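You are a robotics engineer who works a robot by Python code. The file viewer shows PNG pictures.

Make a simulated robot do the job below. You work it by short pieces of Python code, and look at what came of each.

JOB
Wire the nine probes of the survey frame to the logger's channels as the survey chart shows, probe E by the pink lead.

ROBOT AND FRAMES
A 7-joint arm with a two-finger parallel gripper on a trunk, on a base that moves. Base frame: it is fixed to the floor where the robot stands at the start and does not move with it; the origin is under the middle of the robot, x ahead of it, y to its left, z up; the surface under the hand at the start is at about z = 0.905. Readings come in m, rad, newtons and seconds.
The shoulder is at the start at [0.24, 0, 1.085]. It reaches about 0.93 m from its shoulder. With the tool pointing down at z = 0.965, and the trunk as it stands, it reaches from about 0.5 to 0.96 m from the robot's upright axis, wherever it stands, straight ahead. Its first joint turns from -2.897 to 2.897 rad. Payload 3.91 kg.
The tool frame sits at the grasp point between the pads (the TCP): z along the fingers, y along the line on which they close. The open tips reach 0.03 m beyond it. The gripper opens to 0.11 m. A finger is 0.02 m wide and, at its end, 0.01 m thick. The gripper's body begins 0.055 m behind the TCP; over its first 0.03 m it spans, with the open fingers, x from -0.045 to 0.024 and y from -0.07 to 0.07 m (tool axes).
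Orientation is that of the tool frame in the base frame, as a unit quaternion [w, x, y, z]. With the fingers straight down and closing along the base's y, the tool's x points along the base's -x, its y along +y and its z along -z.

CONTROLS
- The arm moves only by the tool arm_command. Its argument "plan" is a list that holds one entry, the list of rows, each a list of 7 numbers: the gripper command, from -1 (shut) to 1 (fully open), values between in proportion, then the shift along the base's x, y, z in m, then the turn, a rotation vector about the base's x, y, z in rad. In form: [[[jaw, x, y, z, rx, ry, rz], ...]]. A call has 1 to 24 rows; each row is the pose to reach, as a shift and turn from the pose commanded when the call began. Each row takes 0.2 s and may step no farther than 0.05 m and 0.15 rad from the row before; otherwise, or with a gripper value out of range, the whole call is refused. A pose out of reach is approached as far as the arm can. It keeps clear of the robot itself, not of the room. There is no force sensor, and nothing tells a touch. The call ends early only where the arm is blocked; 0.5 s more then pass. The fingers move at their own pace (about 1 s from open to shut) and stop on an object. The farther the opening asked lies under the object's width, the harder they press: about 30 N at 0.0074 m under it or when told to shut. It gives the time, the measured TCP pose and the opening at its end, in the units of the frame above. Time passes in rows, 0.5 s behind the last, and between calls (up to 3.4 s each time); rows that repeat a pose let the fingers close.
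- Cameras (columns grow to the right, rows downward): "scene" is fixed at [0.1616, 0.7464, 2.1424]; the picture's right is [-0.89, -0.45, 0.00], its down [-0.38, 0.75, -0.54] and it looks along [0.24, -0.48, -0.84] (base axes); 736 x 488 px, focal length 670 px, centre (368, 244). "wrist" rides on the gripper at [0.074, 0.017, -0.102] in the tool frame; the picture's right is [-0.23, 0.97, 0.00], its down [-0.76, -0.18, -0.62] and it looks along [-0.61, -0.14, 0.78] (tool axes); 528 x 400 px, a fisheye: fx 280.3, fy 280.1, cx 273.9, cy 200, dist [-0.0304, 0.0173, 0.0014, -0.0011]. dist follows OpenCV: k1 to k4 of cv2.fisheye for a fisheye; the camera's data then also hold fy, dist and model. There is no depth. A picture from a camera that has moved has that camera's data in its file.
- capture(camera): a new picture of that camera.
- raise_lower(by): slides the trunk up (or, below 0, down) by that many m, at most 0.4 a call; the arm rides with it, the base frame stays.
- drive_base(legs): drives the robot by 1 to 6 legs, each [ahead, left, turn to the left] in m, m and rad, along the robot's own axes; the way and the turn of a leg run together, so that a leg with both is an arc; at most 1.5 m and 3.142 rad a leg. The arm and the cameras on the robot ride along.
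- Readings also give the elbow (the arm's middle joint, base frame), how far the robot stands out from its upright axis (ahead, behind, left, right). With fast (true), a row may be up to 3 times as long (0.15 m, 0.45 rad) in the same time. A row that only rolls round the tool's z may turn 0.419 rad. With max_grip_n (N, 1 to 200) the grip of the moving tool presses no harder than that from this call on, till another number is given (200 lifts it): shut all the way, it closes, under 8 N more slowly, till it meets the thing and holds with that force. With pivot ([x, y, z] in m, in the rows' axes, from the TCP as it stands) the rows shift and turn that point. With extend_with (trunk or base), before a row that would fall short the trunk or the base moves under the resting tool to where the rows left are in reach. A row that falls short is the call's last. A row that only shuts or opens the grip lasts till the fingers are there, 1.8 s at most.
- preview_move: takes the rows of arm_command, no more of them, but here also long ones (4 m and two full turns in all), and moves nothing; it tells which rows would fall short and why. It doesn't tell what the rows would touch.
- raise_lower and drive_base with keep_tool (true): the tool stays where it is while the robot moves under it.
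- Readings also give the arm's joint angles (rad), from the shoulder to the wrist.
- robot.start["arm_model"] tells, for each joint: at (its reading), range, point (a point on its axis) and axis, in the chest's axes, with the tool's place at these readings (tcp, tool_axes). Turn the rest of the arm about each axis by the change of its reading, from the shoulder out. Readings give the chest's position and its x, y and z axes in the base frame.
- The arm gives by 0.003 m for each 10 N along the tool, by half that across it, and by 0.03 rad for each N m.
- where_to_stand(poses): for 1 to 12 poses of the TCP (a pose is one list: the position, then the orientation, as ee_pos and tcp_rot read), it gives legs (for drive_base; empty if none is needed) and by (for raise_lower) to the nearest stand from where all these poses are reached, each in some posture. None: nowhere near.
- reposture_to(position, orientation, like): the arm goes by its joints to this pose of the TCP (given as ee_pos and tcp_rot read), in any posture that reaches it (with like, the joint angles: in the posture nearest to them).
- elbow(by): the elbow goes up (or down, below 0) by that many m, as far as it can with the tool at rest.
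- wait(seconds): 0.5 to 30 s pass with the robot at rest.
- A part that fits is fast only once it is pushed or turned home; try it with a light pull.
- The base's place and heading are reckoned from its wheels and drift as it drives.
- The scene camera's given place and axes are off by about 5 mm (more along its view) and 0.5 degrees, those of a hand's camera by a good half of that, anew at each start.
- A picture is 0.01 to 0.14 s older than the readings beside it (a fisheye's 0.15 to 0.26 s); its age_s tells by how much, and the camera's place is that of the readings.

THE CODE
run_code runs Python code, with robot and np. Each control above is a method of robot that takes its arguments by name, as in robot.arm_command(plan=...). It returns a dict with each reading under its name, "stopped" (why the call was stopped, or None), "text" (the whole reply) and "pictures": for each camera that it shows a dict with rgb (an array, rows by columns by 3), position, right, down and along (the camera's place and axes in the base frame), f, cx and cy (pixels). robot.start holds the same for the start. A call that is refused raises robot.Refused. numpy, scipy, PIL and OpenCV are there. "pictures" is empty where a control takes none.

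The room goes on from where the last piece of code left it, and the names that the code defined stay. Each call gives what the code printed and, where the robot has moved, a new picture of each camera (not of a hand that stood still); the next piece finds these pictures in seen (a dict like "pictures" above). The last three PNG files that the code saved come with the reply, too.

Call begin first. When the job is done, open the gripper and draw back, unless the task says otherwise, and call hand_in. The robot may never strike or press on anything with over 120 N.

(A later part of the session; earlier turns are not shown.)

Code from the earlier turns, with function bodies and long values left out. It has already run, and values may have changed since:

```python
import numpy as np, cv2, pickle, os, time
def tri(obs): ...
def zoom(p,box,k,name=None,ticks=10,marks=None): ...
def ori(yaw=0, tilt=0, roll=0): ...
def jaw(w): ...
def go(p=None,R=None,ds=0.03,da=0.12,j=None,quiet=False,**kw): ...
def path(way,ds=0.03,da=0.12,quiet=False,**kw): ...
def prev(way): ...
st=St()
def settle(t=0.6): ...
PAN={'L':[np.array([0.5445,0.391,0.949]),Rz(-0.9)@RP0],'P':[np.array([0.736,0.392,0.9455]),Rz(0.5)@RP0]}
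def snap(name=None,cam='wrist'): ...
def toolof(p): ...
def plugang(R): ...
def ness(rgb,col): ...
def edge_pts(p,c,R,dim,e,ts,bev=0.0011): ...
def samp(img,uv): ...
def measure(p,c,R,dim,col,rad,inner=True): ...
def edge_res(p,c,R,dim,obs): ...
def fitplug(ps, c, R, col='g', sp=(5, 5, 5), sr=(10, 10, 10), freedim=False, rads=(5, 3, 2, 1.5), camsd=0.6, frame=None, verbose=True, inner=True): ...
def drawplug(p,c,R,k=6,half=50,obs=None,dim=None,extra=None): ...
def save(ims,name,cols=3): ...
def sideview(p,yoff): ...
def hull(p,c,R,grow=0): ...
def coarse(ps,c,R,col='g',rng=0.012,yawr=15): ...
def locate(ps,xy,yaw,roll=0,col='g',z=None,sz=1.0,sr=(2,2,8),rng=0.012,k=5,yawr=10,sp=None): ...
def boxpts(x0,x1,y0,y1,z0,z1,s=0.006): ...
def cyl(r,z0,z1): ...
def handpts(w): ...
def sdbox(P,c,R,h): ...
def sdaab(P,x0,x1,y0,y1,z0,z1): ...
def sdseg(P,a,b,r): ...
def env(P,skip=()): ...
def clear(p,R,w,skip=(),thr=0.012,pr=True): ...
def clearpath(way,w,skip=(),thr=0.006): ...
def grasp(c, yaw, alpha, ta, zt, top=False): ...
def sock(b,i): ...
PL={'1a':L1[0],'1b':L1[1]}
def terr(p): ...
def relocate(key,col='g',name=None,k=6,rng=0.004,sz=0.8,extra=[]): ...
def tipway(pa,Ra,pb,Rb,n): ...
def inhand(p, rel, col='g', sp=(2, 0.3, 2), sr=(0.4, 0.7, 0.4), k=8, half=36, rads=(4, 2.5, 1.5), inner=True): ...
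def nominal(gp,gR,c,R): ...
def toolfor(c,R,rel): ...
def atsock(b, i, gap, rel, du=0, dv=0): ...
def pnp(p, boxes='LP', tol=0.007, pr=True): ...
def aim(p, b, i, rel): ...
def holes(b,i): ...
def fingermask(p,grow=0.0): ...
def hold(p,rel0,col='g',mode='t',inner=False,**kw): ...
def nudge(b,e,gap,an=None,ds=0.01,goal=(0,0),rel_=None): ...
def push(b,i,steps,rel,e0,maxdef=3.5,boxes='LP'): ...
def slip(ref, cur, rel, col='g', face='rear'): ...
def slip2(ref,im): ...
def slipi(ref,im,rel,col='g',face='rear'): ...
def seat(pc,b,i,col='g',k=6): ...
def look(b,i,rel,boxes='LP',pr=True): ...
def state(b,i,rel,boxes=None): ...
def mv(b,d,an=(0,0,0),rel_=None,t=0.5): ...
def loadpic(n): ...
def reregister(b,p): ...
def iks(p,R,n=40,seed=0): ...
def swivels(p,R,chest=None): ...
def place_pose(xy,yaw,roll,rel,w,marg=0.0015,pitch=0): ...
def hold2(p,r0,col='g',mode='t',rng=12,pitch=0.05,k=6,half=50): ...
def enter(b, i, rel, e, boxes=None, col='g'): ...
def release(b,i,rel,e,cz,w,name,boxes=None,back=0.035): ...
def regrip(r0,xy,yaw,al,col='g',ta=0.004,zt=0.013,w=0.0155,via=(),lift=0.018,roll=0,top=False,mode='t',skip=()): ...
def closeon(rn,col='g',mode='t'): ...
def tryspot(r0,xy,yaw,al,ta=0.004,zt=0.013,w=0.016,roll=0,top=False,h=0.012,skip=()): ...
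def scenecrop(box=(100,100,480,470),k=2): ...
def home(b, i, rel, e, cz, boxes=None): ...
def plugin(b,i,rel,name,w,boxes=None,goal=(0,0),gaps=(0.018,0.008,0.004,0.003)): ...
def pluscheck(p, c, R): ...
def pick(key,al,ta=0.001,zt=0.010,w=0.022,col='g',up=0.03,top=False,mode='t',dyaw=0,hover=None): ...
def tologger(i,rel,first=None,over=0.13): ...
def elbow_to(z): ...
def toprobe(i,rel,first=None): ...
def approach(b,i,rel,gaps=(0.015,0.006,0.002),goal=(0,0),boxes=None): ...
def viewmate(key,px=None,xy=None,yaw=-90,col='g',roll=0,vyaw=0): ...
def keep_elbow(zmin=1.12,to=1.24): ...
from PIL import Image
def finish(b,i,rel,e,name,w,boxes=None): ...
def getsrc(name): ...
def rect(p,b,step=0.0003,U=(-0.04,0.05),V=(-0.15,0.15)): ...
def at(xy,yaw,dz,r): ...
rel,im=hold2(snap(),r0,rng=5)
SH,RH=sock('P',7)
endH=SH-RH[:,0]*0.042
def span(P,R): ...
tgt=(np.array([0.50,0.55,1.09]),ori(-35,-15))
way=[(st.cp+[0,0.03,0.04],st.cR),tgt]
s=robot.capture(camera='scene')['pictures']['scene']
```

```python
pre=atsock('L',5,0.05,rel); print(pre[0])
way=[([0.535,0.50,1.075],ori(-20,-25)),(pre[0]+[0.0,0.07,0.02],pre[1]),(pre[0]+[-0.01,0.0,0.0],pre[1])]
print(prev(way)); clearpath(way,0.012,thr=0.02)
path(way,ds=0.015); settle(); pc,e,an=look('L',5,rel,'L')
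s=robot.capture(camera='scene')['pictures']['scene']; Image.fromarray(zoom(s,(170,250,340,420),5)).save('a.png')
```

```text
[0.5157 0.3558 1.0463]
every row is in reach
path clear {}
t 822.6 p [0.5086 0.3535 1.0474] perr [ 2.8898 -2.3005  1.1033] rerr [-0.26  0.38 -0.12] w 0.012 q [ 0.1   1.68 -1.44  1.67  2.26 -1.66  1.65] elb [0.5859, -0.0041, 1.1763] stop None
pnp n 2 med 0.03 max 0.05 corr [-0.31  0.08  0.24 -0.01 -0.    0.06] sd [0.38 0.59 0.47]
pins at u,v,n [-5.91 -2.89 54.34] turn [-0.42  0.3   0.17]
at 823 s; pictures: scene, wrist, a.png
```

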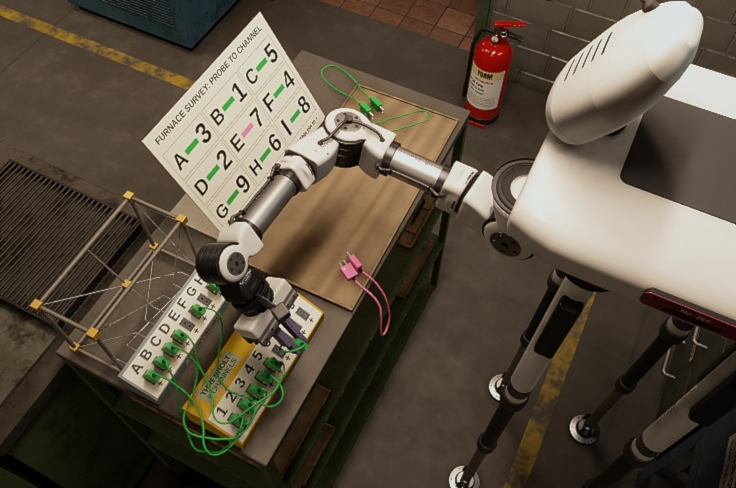

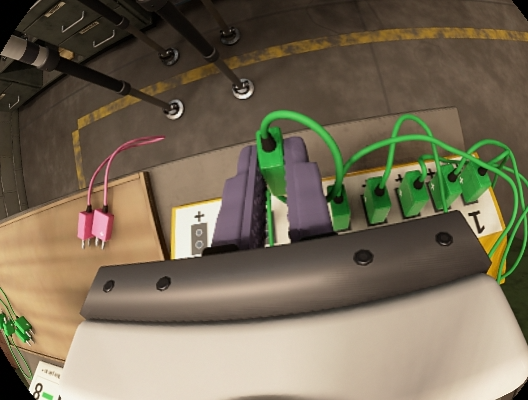

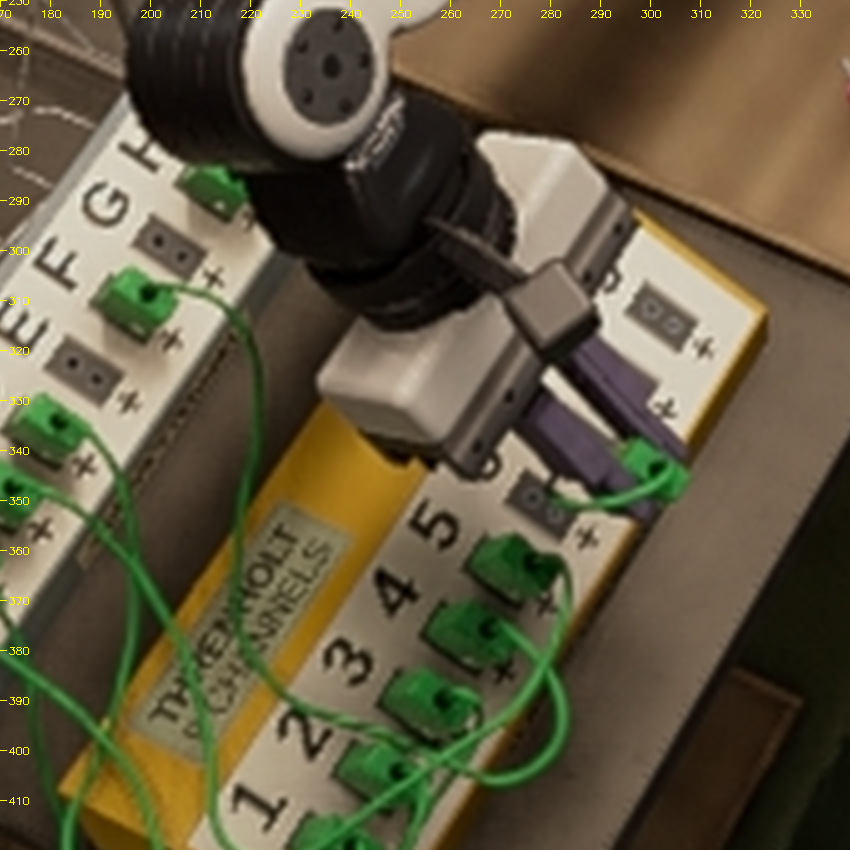

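```python
keep_elbow(1.2,1.24)
way=[([0.54,0.47,1.09],pre[1]),atsock('L',5,0.06,rel,du=0.05,dv=0.10),atsock('L',5,0.022,rel,du=0.045,dv=0.07)]
print(prev(way)); clearpath(way,0.012,thr=0.02)
path(way,ds=0.015); settle()
s=robot.capture(camera='scene')['pictures']['scene']; Image.fromarray(zoom(s,(170,250,340,420),5)).save('a.png')
```

```text
elbow [0.5745, -0.0022, 1.2393] None q [ 0.11  1.88 -1.61  1.68  2.43 -1.52  1.52]
every row is in reach
path clear {}
t 827.6 p [0.5717 0.4249 1.0454] perr [ 2.3833 -0.4161  0.8127] rerr [-0.12 -0.02 -0.04] w 0.012 q [-0.13  1.79 -1.63  1.24  2.34 -1.69  1.41] elb [0.5712, 0.0783, 1.2055] stop None
at 828 s; pictures: scene, wrist, a.png
```

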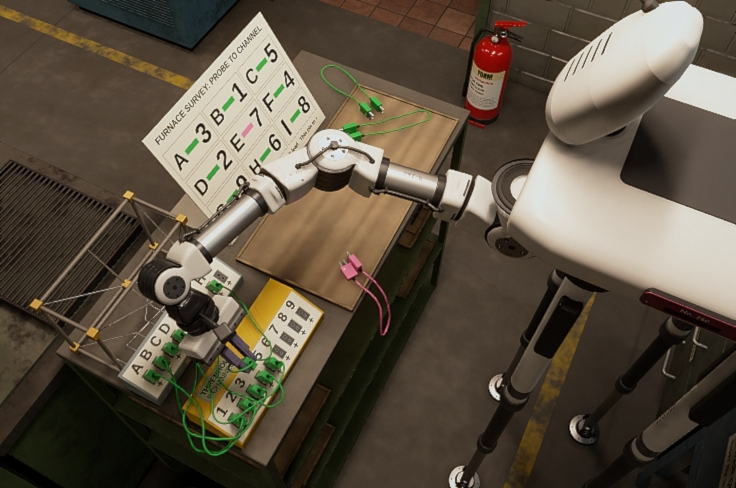

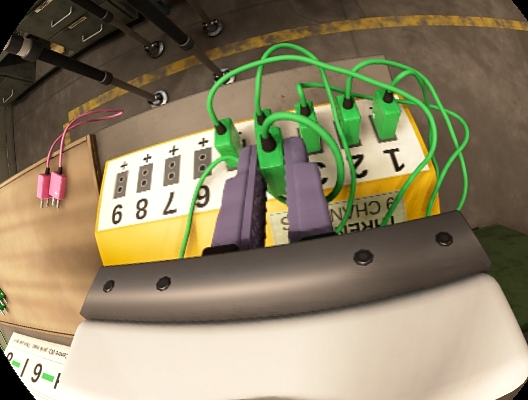

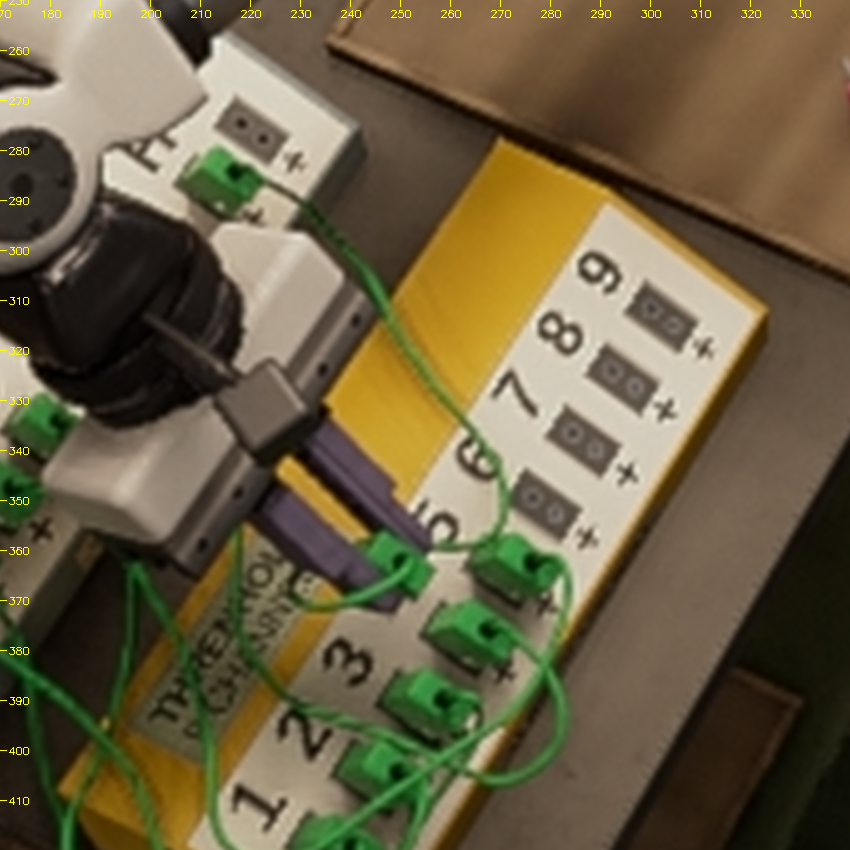

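```python
way=[atsock('L',5,0.016,rel,du=0.058,dv=0.06),atsock('L',5,0.016,rel,du=0.058,dv=0.0)]
print(prev(way)); clearpath(way,0.012,thr=0.02)
path(way,ds=0.008); settle()
s=robot.capture(camera='scene')['pictures']['scene']; Image.fromarray(zoom(s,(170,250,340,420),5)).save('a.png')
```

```text
every row is in reach
path clear {}
t 830.8 p [0.5883 0.3535 1.0461] perr [ 5.3625 -1.6905  0.1457] rerr [-0.12 -0.13 -0.04] w 0.012 q [ 0.07  1.81 -1.61  1.41  2.36 -1.69  1.38] elb [0.5763, 0.0113, 1.2122] stop None
at 831 s; pictures: scene, wrist, a.png
```

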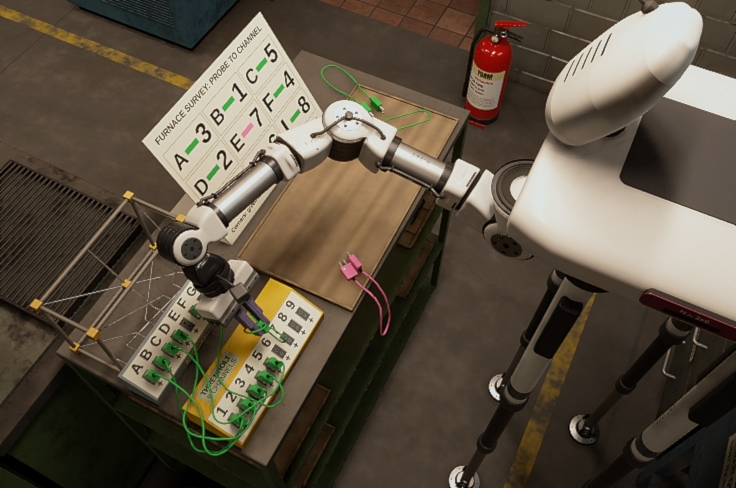

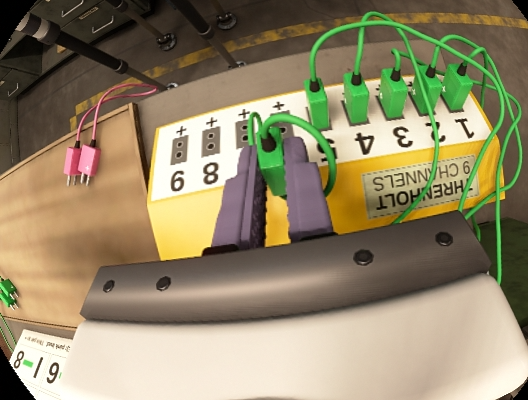

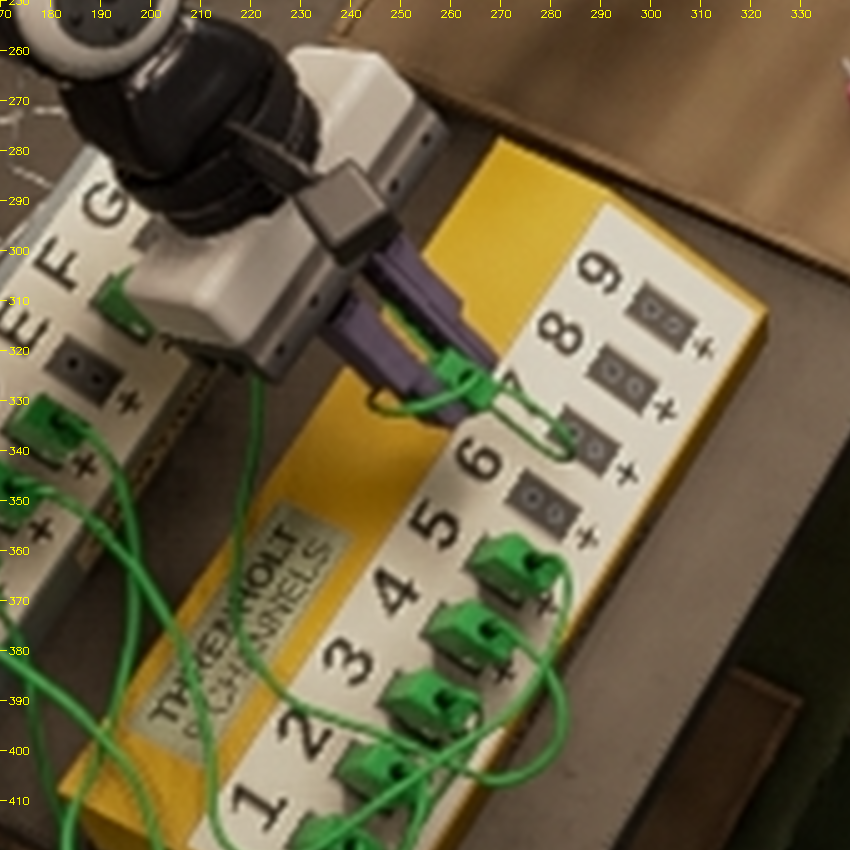

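```python
way=[atsock('L',5,0.014,rel,du=-0.004,dv=0.001)]
clearpath(way,0.012,thr=0.008)
path(way,ds=0.008); settle(); pc,e,an=look('L',5,rel,'L')
s=robot.capture(camera='scene')['pictures']['scene']; Image.fromarray(zoom(s,(220,280,340,400),7)).save('a.png')
Image.fromarray(zoom(pc,(190,90,390,270),5)).save('b.png')
```

```text
path clear {}
t 833.3 p [0.5322 0.3564 1.0128] perr [ 1.895  -0.2485 -0.3414] rerr [-0.23 -0.13 -0.01] w 0.012 q [ 0.1   1.79 -1.63  1.61  2.34 -1.55  1.48] elb [0.5802, 0.0011, 1.2045] stop None
pnp n 4 med 0.14 max 0.18 corr [ 1.   -0.97 -0.3   0.02  0.02  0.08] sd [0.24 0.42 0.34]
pins at u,v,n [-0.91 -0.2  13.16] turn [-0.19 -0.06  0.14]
at 834 s; pictures: scene, wrist, a.png, b.png
```

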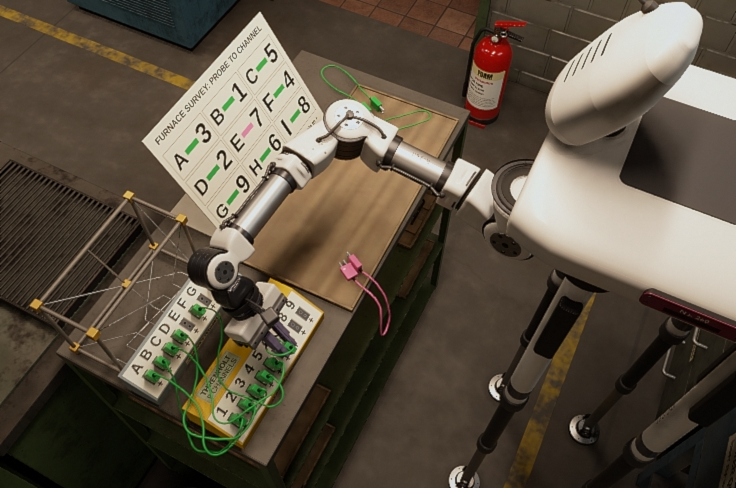

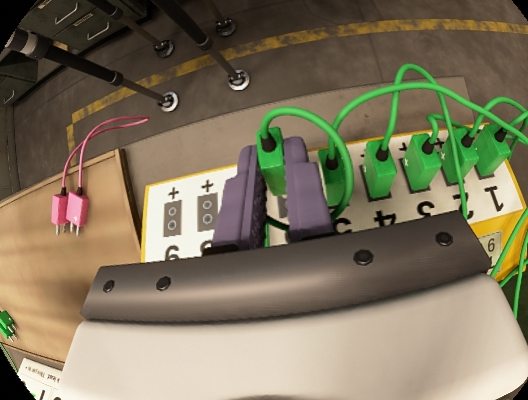

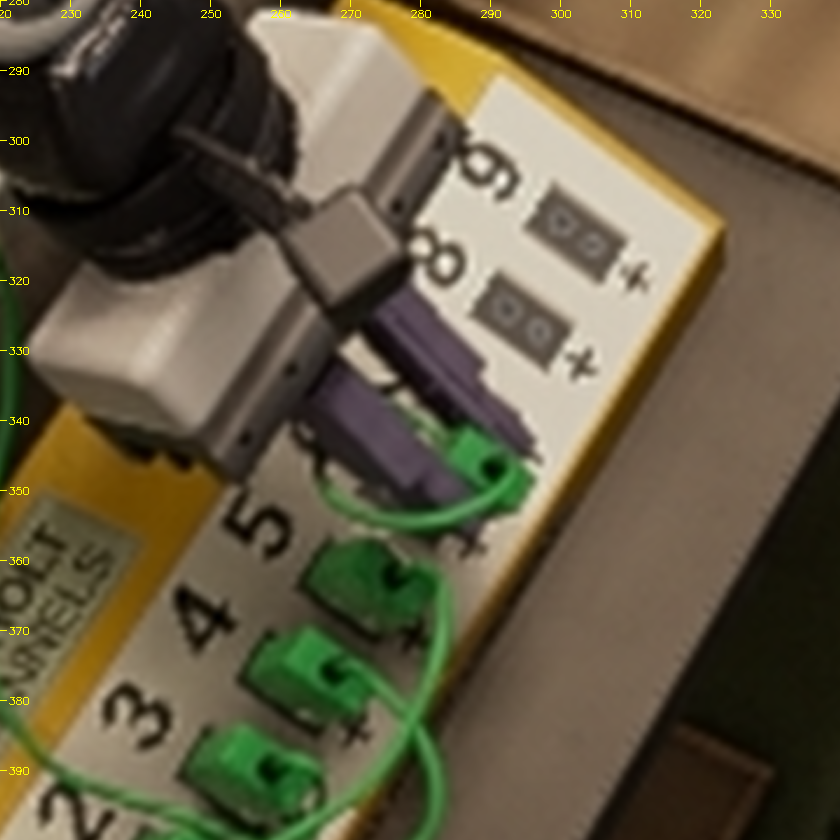

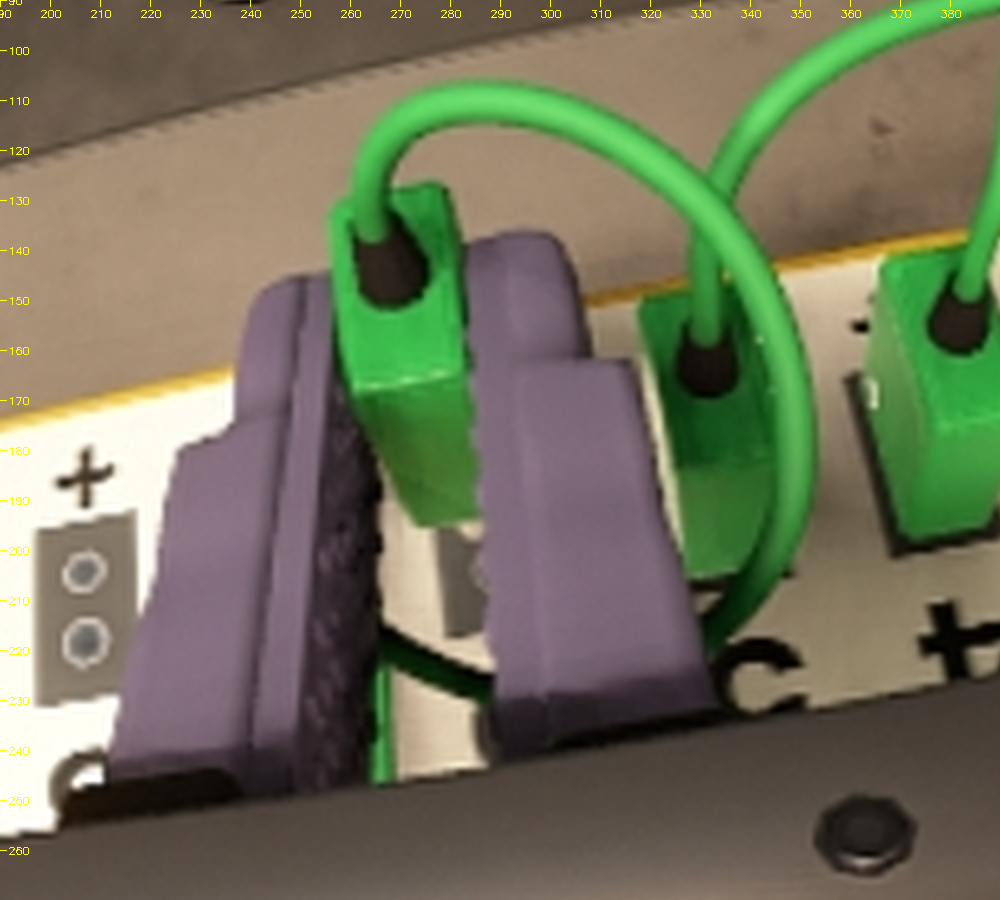

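```python
pc,e=approach('L',5,rel,gaps=(0.010,0.006,0.003),goal=(-0.3,-0.2),boxes='L')
tp,tR=toolof(pc); im=drawplug(pc,tp+tR@rel[0],tR@rel[1],5,85,extra=holes('L',5)); Image.fromarray(im).save('a.png')
```

```text
pins at u,v,n [-0.91 -0.2  13.16] turn [-0.19 -0.06  0.14]
pins at u,v,n [ 0.31 -0.18  9.66] turn [-0.22 -0.1   0.12]
pins at u,v,n [ 0.06 -0.72  6.38] turn [-0.17 -0.04  0.13]
pnp n 5 med 0.08 max 0.18 corr [ 0.27 -0.68 -0.11  0.01  0.01  0.16] sd [0.2  0.34 0.31]
pins at u,v,n [-0.87 -0.2   2.36] turn [-0.13 -0.1   0.13]
at 837 s; pictures: scene, wrist, a.png
```

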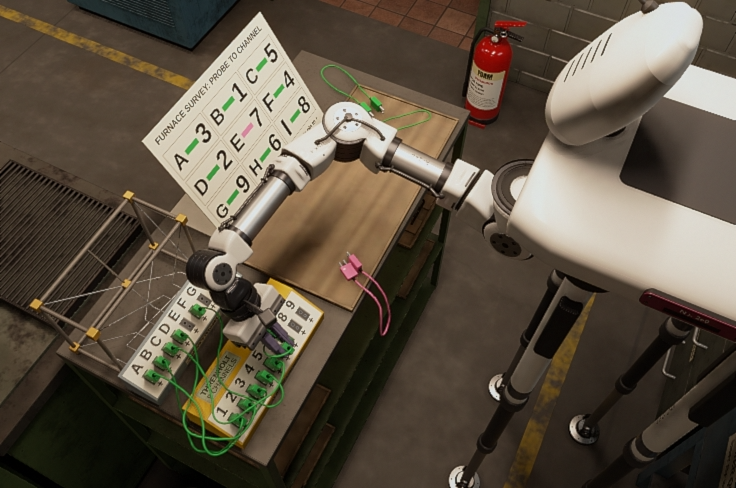

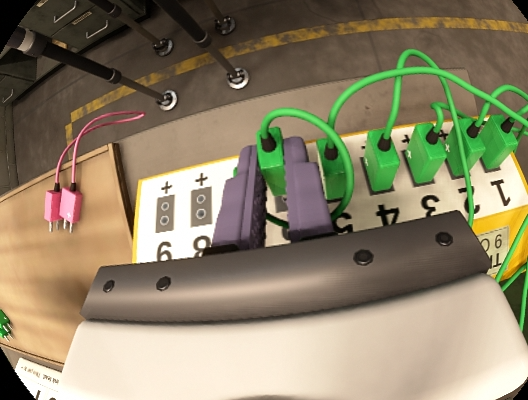

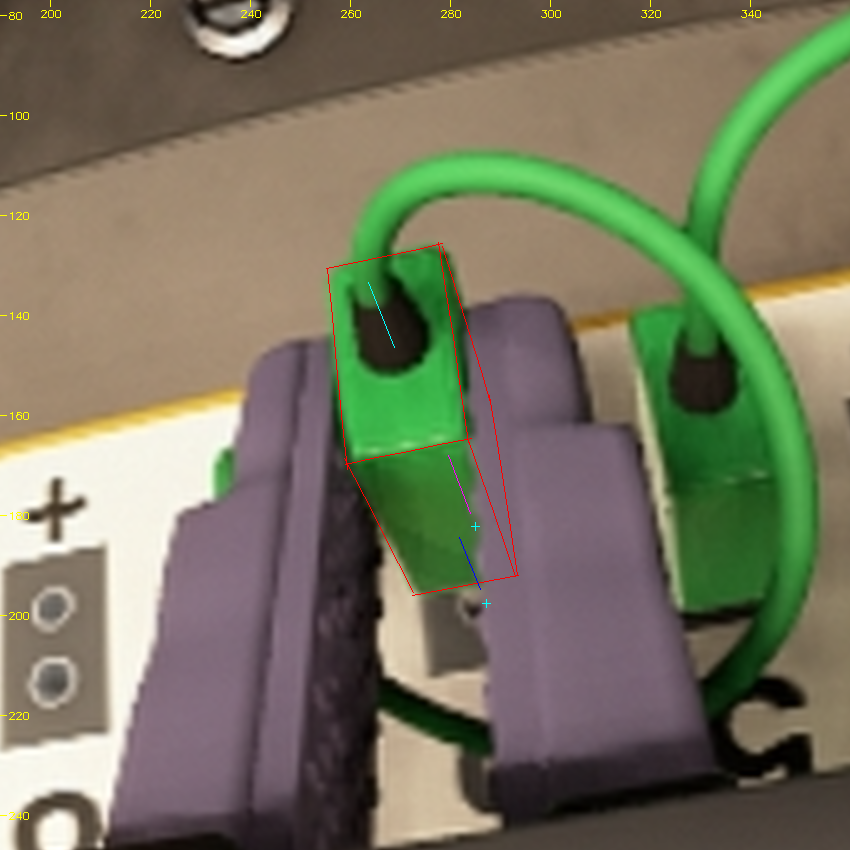

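```python
nudge('L',e,0.002,None,goal=(-0.5,-0.2),rel_=rel,ds=0.008); pc,e,an=look('L',5,rel,'L')
ok,ims=finish('L',5,rel,e,'ch6',0.0165); print(ok); save(ims,'a.png')
```

```text
pnp n 5 med 0.08 max 0.17 corr [-1.63 -2.57  0.35  0.04  0.02  0.07] sd [0.2  0.35 0.31]
pins at u,v,n [-0.75 -0.14  2.49] turn [-0.11 -0.12  0.1 ]
cmd -0.3 at [ 0.03 -0.34 -0.74] turn [-0.14 -0.11  0.15] lag -0.40 w 0.012 meas n -0.3
cmd -3.2 at [-0.27  0.17 -2.96] turn [-0.15  0.    0.12] lag 0.21 w 0.012 meas n -0.9
cmd -6.0 at [-0.5   0.03 -4.76] turn [0.04 0.06 0.07] lag 1.24 w 0.012 meas n 0.3
cmd -8.5 at [-0.47  0.12 -7.33] turn [-0.06  0.06  0.06] lag 1.17 w 0.012 meas n 0.1
cmd -11.0 at [-0.46  0.1  -8.93] turn [-0.03  0.09  0.05] lag 2.07 w 0.012 meas n 2.0
cmd -13.5 at [ -0.51   0.   -10.39] turn [0.12 0.26 0.04] lag 3.11 w 0.012 meas n 1.9
cmd -16.0 at [ -0.53   0.08 -12.86] turn [0.04 0.3  0.05] lag 3.14 w 0.012 meas n 1.9
cmd -18.5 at [ -0.44   0.07 -14.29] turn [-0.06  0.22  0.1 ] lag 4.21 w 0.012 meas n 3.6
cmd -21.0 at [ -0.43   0.1  -15.02] turn [-0.02  0.41  0.18] lag 5.98 w 0.012 meas n 4.8
cmd -23.0 at [ -0.5    0.07 -15.14] turn [0.09 0.7  0.16] lag 7.86 w 0.012 meas n 6.6
cmd -13.8 at [ -0.43  -0.01 -15.01] turn [ 0.04 -0.05 -0.02] lag -1.17 w 0.012 meas n -2.2
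cmd -15.1 at [ -0.43  -0.   -14.98] turn [ 0.13  0.02 -0.01] lag 0.16 w 0.012 meas n -0.8
open 0.0169
pnp n 6 med 0.13 max 0.17 corr [-0.59 -1.41 -0.45  0.    0.01  0.08] sd [0.3  0.38 0.28]
seat L 5 out by mm 1.05 n 61
True
at 855 s; pictures: scene, wrist, a.png
```

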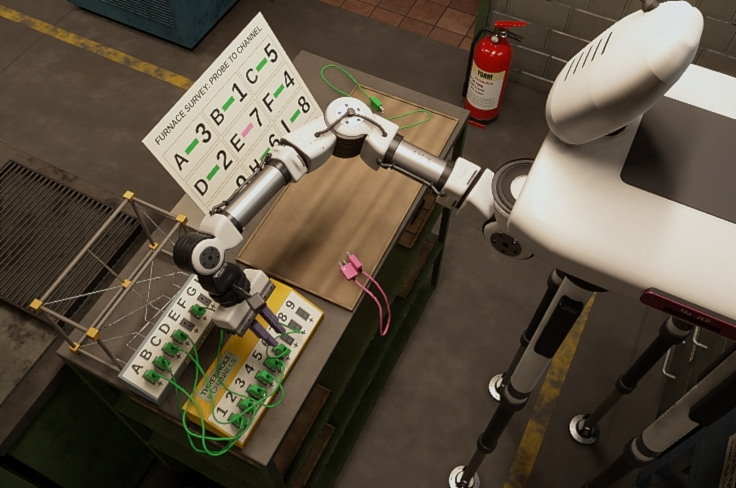

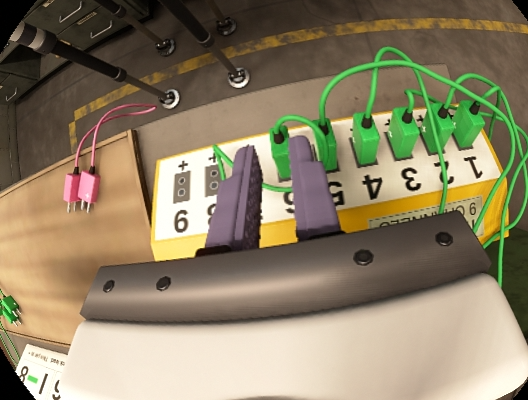

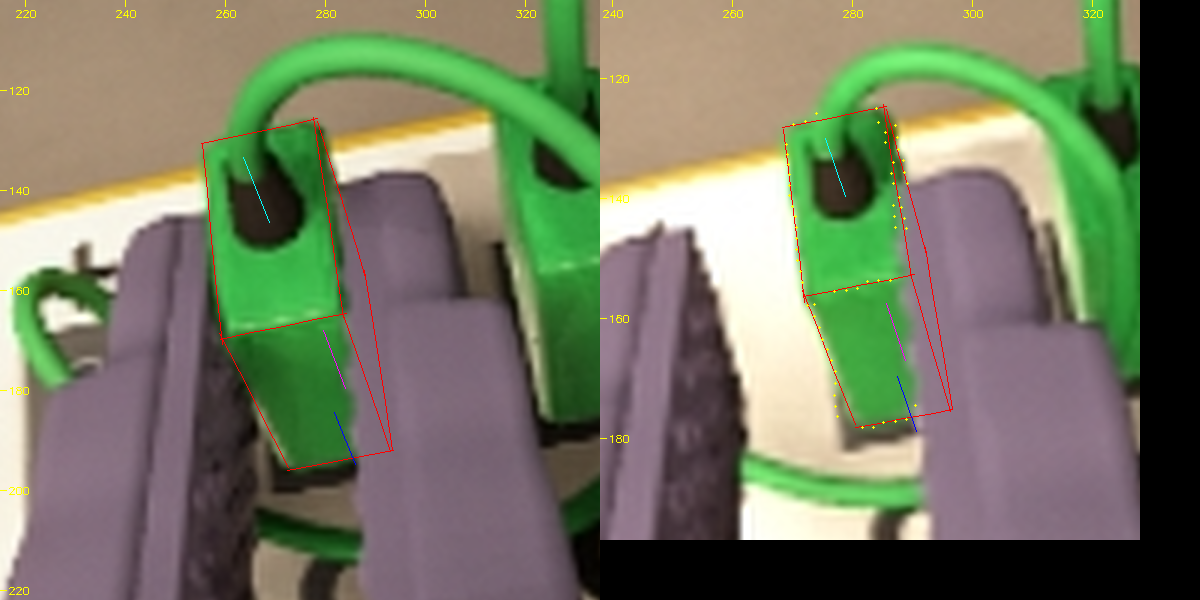

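```python
go(st.cp-st.cR[:,2]*0.03+[0,0,0.02],ds=0.015,quiet=True)
go([0.60,0.30,1.075],ori(0,0),j=jaw(0.09),quiet=True); settle(); pA=pnp(snap('u1'),'L')
go([0.60,0.20,1.06],ori(25,10),quiet=True); settle(); pB=pnp(snap('u2'),'L')
s=robot.capture(camera='scene')['pictures']['scene']
Image.fromarray(zoom(pA,(170,10,400,210),4)).save('a.png'); Image.fromarray(zoom(s,(190,260,340,400),6)).save('b.png')
```

```text
pnp n 10 med 0.09 max 3.6 corr [-0.24  0.51  0.49  0.04  0.02  0.03] sd [0.41 0.38 0.4 ]
pnp n 10 med 0.11 max 0.28 corr [-0.92 -1.28  1.11 -0.06 -0.05  0.15] sd [0.42 0.25 0.76]
at 860 s; pictures: scene, wrist, a.png, b.png
```

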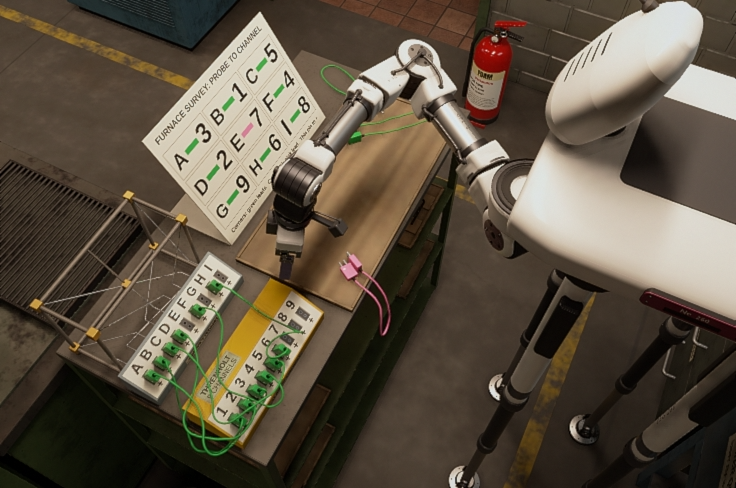

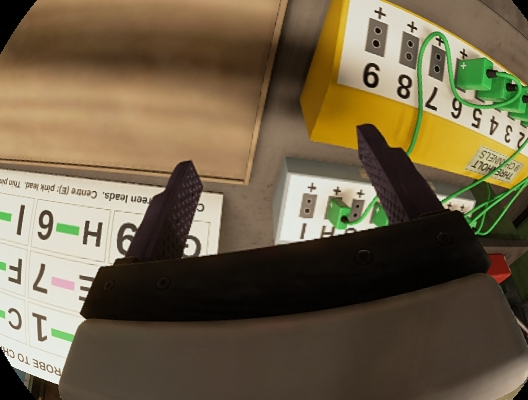

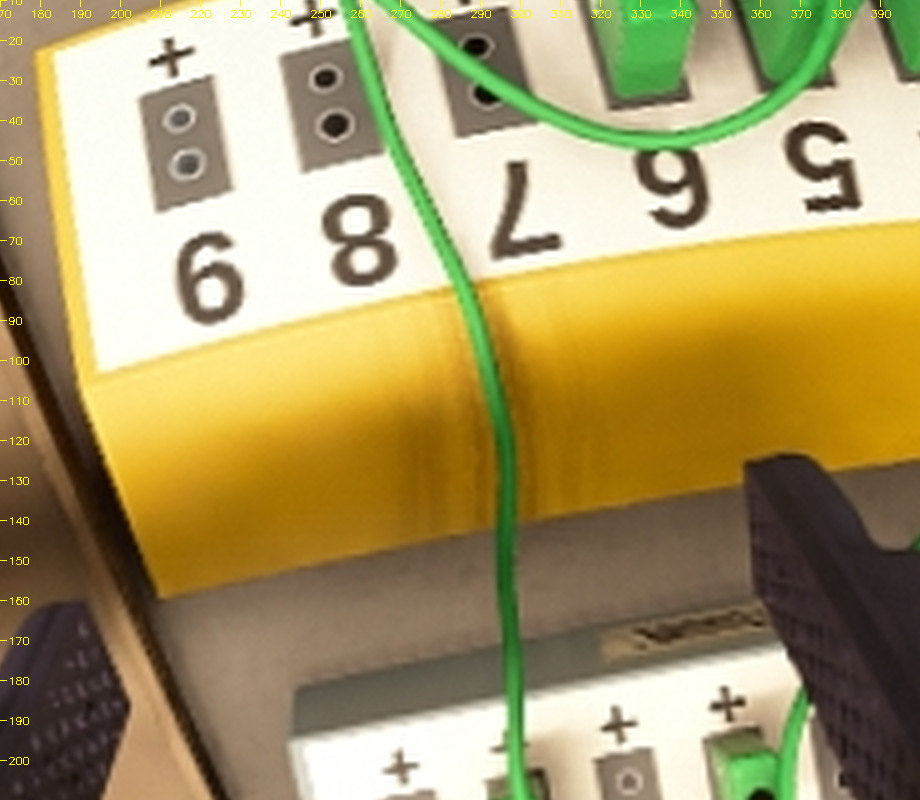

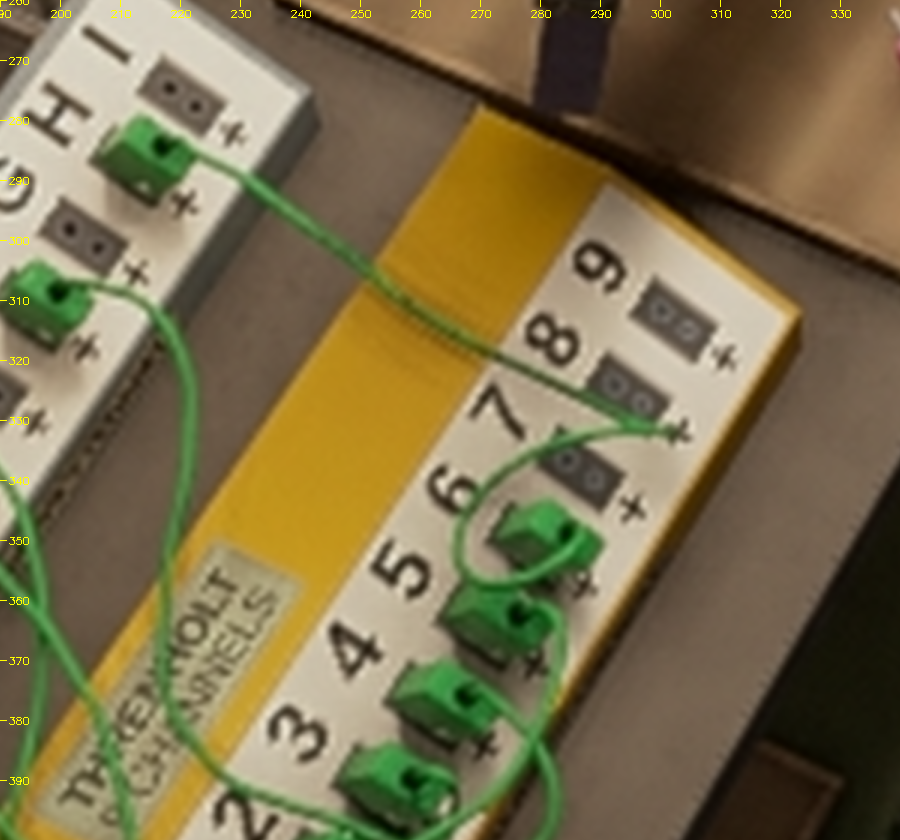

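```python
getsrc('tri'); getsrc('env')
Image.fromarray(zoom(pB,(380,10,528,160),6)).save('a.png')
```

```text
# lib.py
# lib8.py
(obs)
at 860 s; pictures: a.png
```

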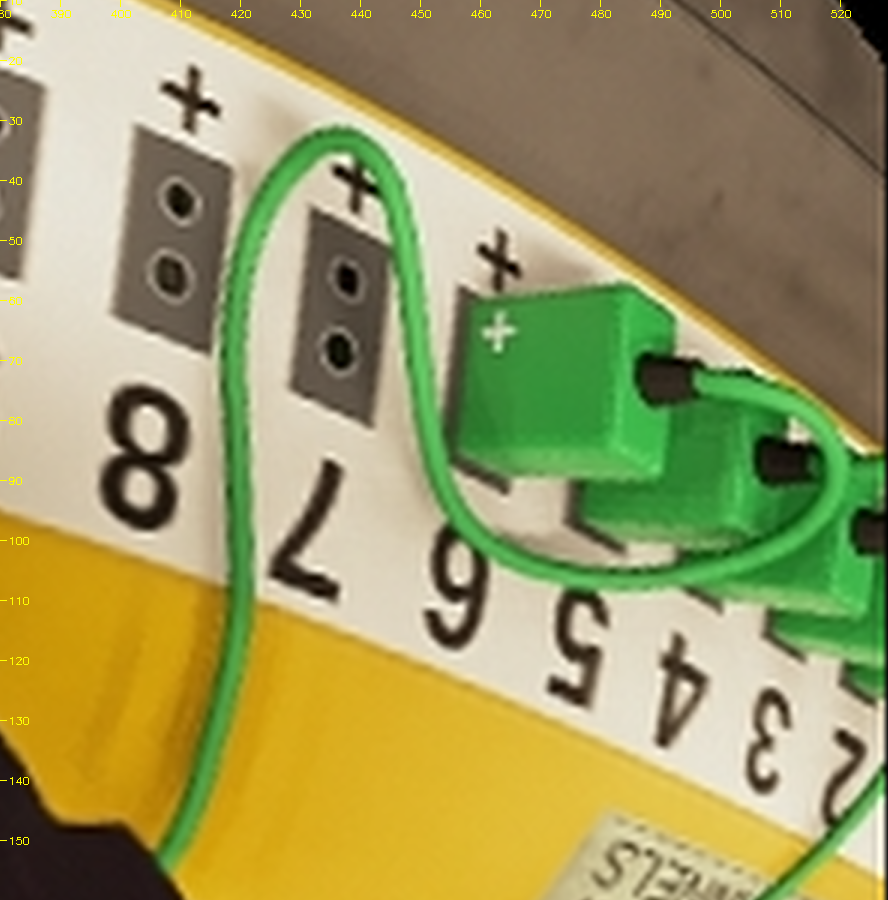

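```python
X,err=tri([(pB,(437,33)),(s,(301.5,332))]); C,Rp=PAN['L']; print(X,err,(Rp.T@(X-C)*1e3).round(1))
X2,err=tri([(pB,(421,108)),(pA,(286,82))]); print(X2,err,(Rp.T@(X2-C)*1e3).round(1))
X3,err=tri([(pB,(453,88)),(pA,(298,36))]); print(X3,err,(Rp.T@(X3-C)*1e3).round(1))
print([ (i+1,round((4-i)*30)) for i in range(5,9)])
```

```text
[0.5232 0.3107 0.957 ] [array([-0.3,  3.8]), array([1.6, 0.5])] [-15.3 -74.9  14.3]
[0.5806 0.3126 0.9771] [array([-0.6,  1.2]), array([-0.1, -1.5])] [ 44.5 -72.5   3. ]
[0.5505 0.3276 0.9818] [array([ 1. , -1.5]), array([0.1, 2.1])] [ 20.6 -57.7  22.2]
[(6, -30), (7, -60), (8, -90), (9, -120)]
at 860 s; pictures: none, as the robot has not moved
```

```python
def tipL(u,v,n,tilt=30,yaw=0):
    C,Rp=PAN['L']; R=ori(yaw,tilt); T=C+Rp@np.array([u,v,n]); return T-0.03*R[:,2]-np.array([0.003,-0.001,0]),R
def tipW(x,y,z,tilt=0,yaw=0):
    R=ori(yaw,tilt); return np.array([x,y,z])-0.03*R[:,2]-np.array([0.003,-0.001,0]),R
keep_elbow(1.2,1.25)
way=[tipL(-0.045,-0.075,0.07),tipL(-0.045,-0.075,0.005),tipL(0.03,-0.072,0.005)]
print(prev(way)); clearpath(way,0.002,thr=0.012)
go(*way[0],j=jaw(0.002),quiet=True); go(*way[1],ds=0.012,quiet=True); settle(); p1=snap()
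go(*way[2],ds=0.007); settle()
s=robot.capture(camera='scene')['pictures']['scene']; Image.fromarray(zoom(s,(190,260,340,400),6)).save('b.png')
```

```text
every row is in reach
path clear {('finger', 'logger'): 6.4}
t 866.8 p [0.5539 0.3131 0.9986] perr [ 4.8027 -1.1017  1.0108] rerr [ 0.    0.09 -0.  ] w 0.0 q [ 0.17  1.89 -1.59  2.21  1.35 -1.61  2.05] elb [0.5714, -0.0202, 1.2412] stop None
at 867 s; pictures: scene, wrist, b.png
```

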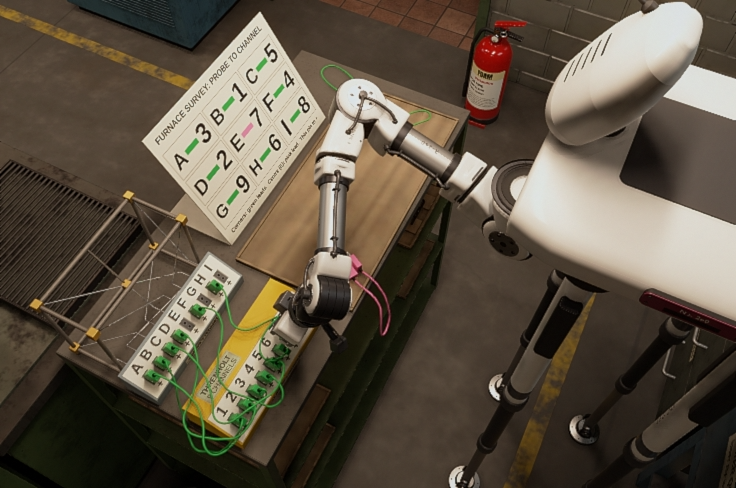

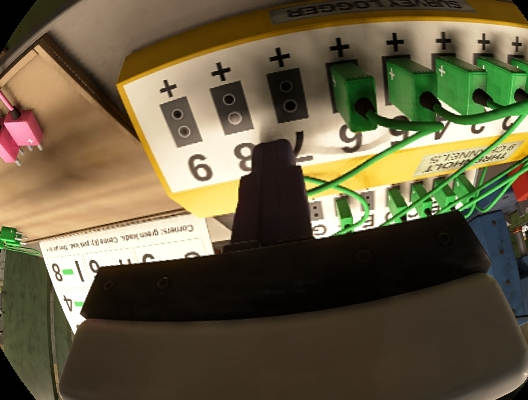

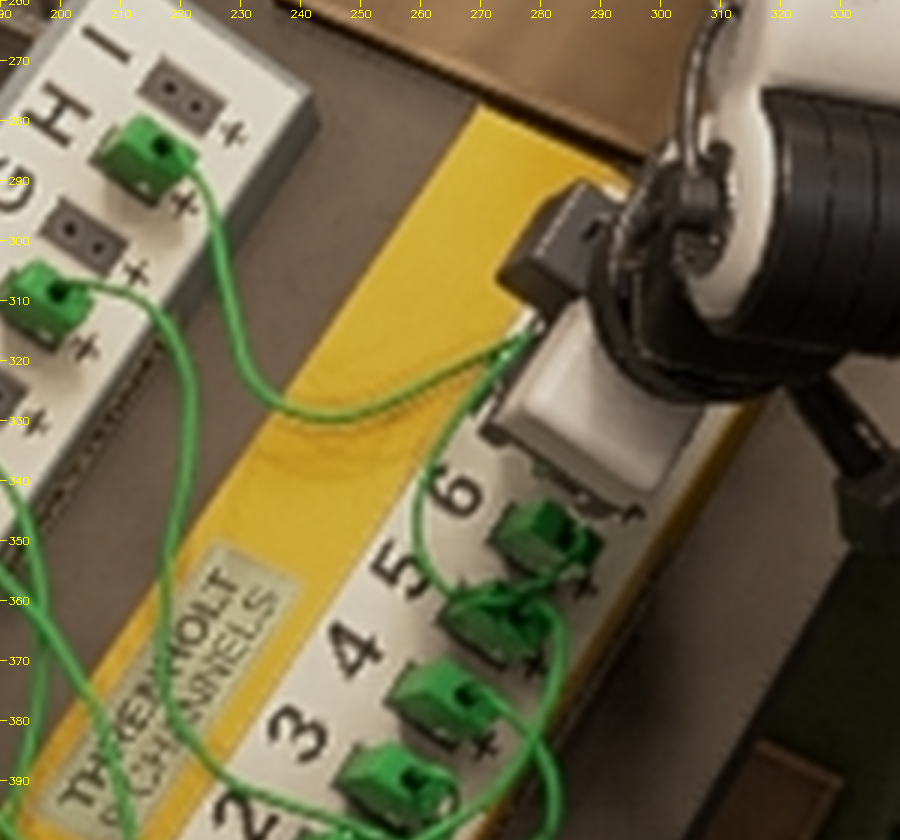

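```python
way=[tipL(0.046,-0.072,0.006),tipW(0.595,0.314,0.9845,15),tipW(0.635,0.322,0.9815,0)]
print(prev(way)); clearpath(way,0.002,thr=0.012)
path(way,ds=0.007,da=0.08); settle(1.5)
s=robot.capture(camera='scene')['pictures']['scene']; Image.fromarray(zoom(s,(190,260,340,400),5)).save('a.png')
path([tipW(0.62,0.31,0.99),tipW(0.60,0.27,1.05),tipW(0.60,0.20,1.05,10,20)],ds=0.015); settle()
s=robot.capture(camera='scene')['pictures']['scene']; Image.fromarray(zoom(s,(190,260,340,400),5)).save('b.png')
```

```text
every row is in reach
path clear {('finger', 'logger'): 4.9}
t 870.5 p [0.6368 0.3222 1.0119] perr [ 4.8 -0.8  0.4] rerr [-0.46  0.11 -0.11] w 0.0 q [ 0.19  1.74 -1.49  1.7   1.74 -1.64  1.52] elb [0.5823, -0.031, 1.1891] stop None
t 874.9 p [0.5939 0.1984 1.0807] perr [ 1.7953 -0.8183  1.1558] rerr [ 0.04 -0.12 -0.36] w 0.0 q [ 0.59  1.77 -1.24  2.13  1.75 -1.68  1.23] elb [0.5356, -0.1676, 1.2097] stop None
at 876 s; pictures: scene, wrist, a.png, b.png
```

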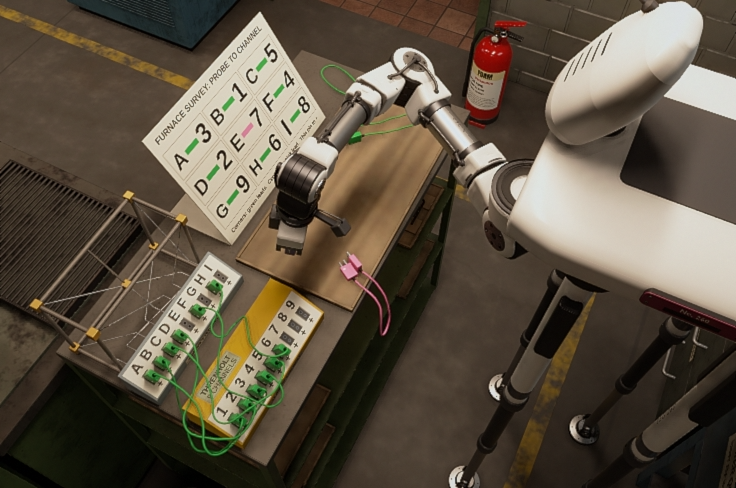

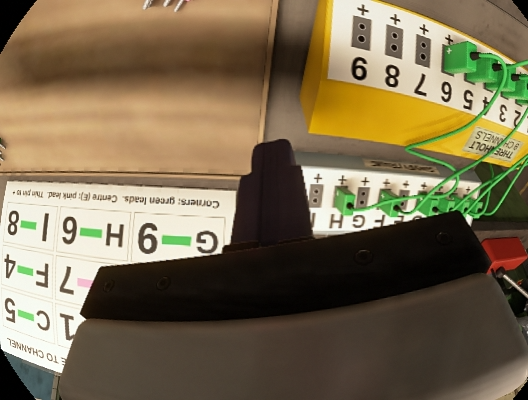

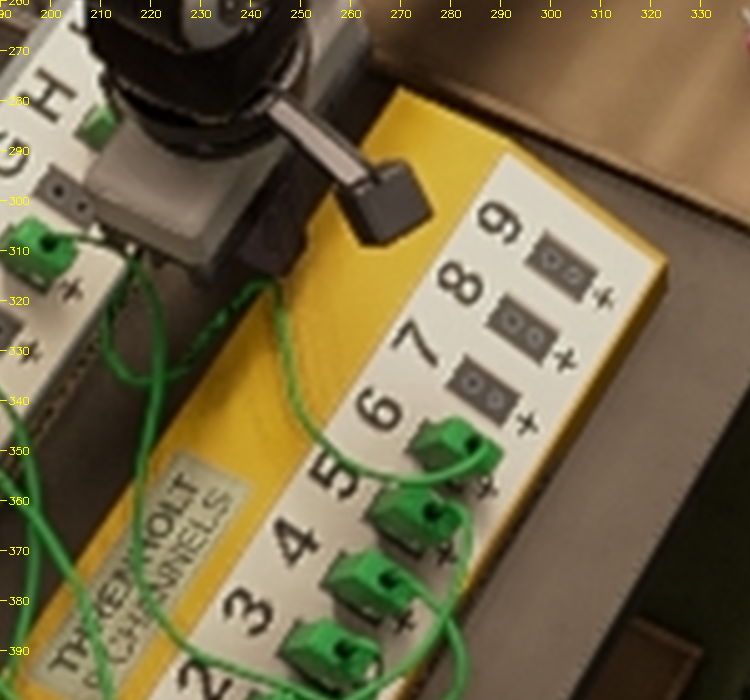

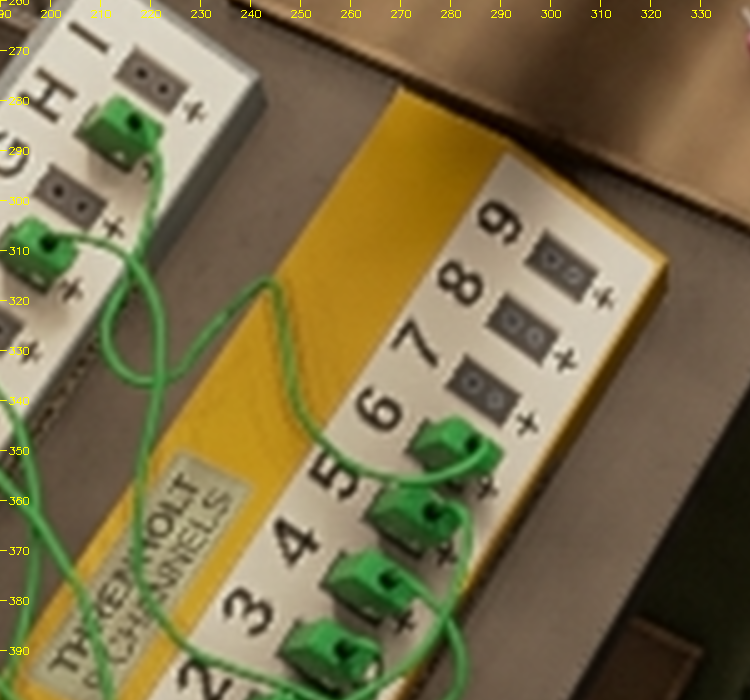

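```python
go([0.535,0.09,1.0],ori(-28,0),j=jaw(0.07),quiet=True); settle(); p=snap('pink')
ims=[]
for k,ro in (('pa',0),('pb',90)):
    c,R=PL[k]; c2,R2,im=locate([p],c[:2],plugang(R)[0],ro,'p',rng=0.004,yawr=6,sr=(4,6,8),sz=1,k=6); pluscheck(p,c2,R2); print(k,(c2-c).round(4)); ims+=im
save(ims,'a.png'); print(st.r['elbow'],st.q)
```

```text
plug [0.5128 0.1034 0.9248] yaw,roll,pitch [-28.2   0.9  -5.1] n [93] med 0.2 sd [0.17 0.08 0.61 0.31 0.48 0.28]
plus: thin side 116 thick side 101 (view 6 deg) FLIPPED?
pa [0.0013 0.0007 0.    ]
plug [0.5171 0.1245 0.9187] yaw,roll,pitch [-31.   90.6  -8.2] n [89] med 0.13 sd [0.11 0.23 0.48 2.98 0.74 0.4 ]
plus: thin side 198 thick side 111 (view 86 deg) OK
pb [-0.0022  0.0016 -0.0006]
[0.4704, -0.2627, 1.1805] [ 0.922  1.707 -1.367  2.374  1.815 -1.616  1.96 ]
at 878 s; pictures: scene, wrist, a.png
```

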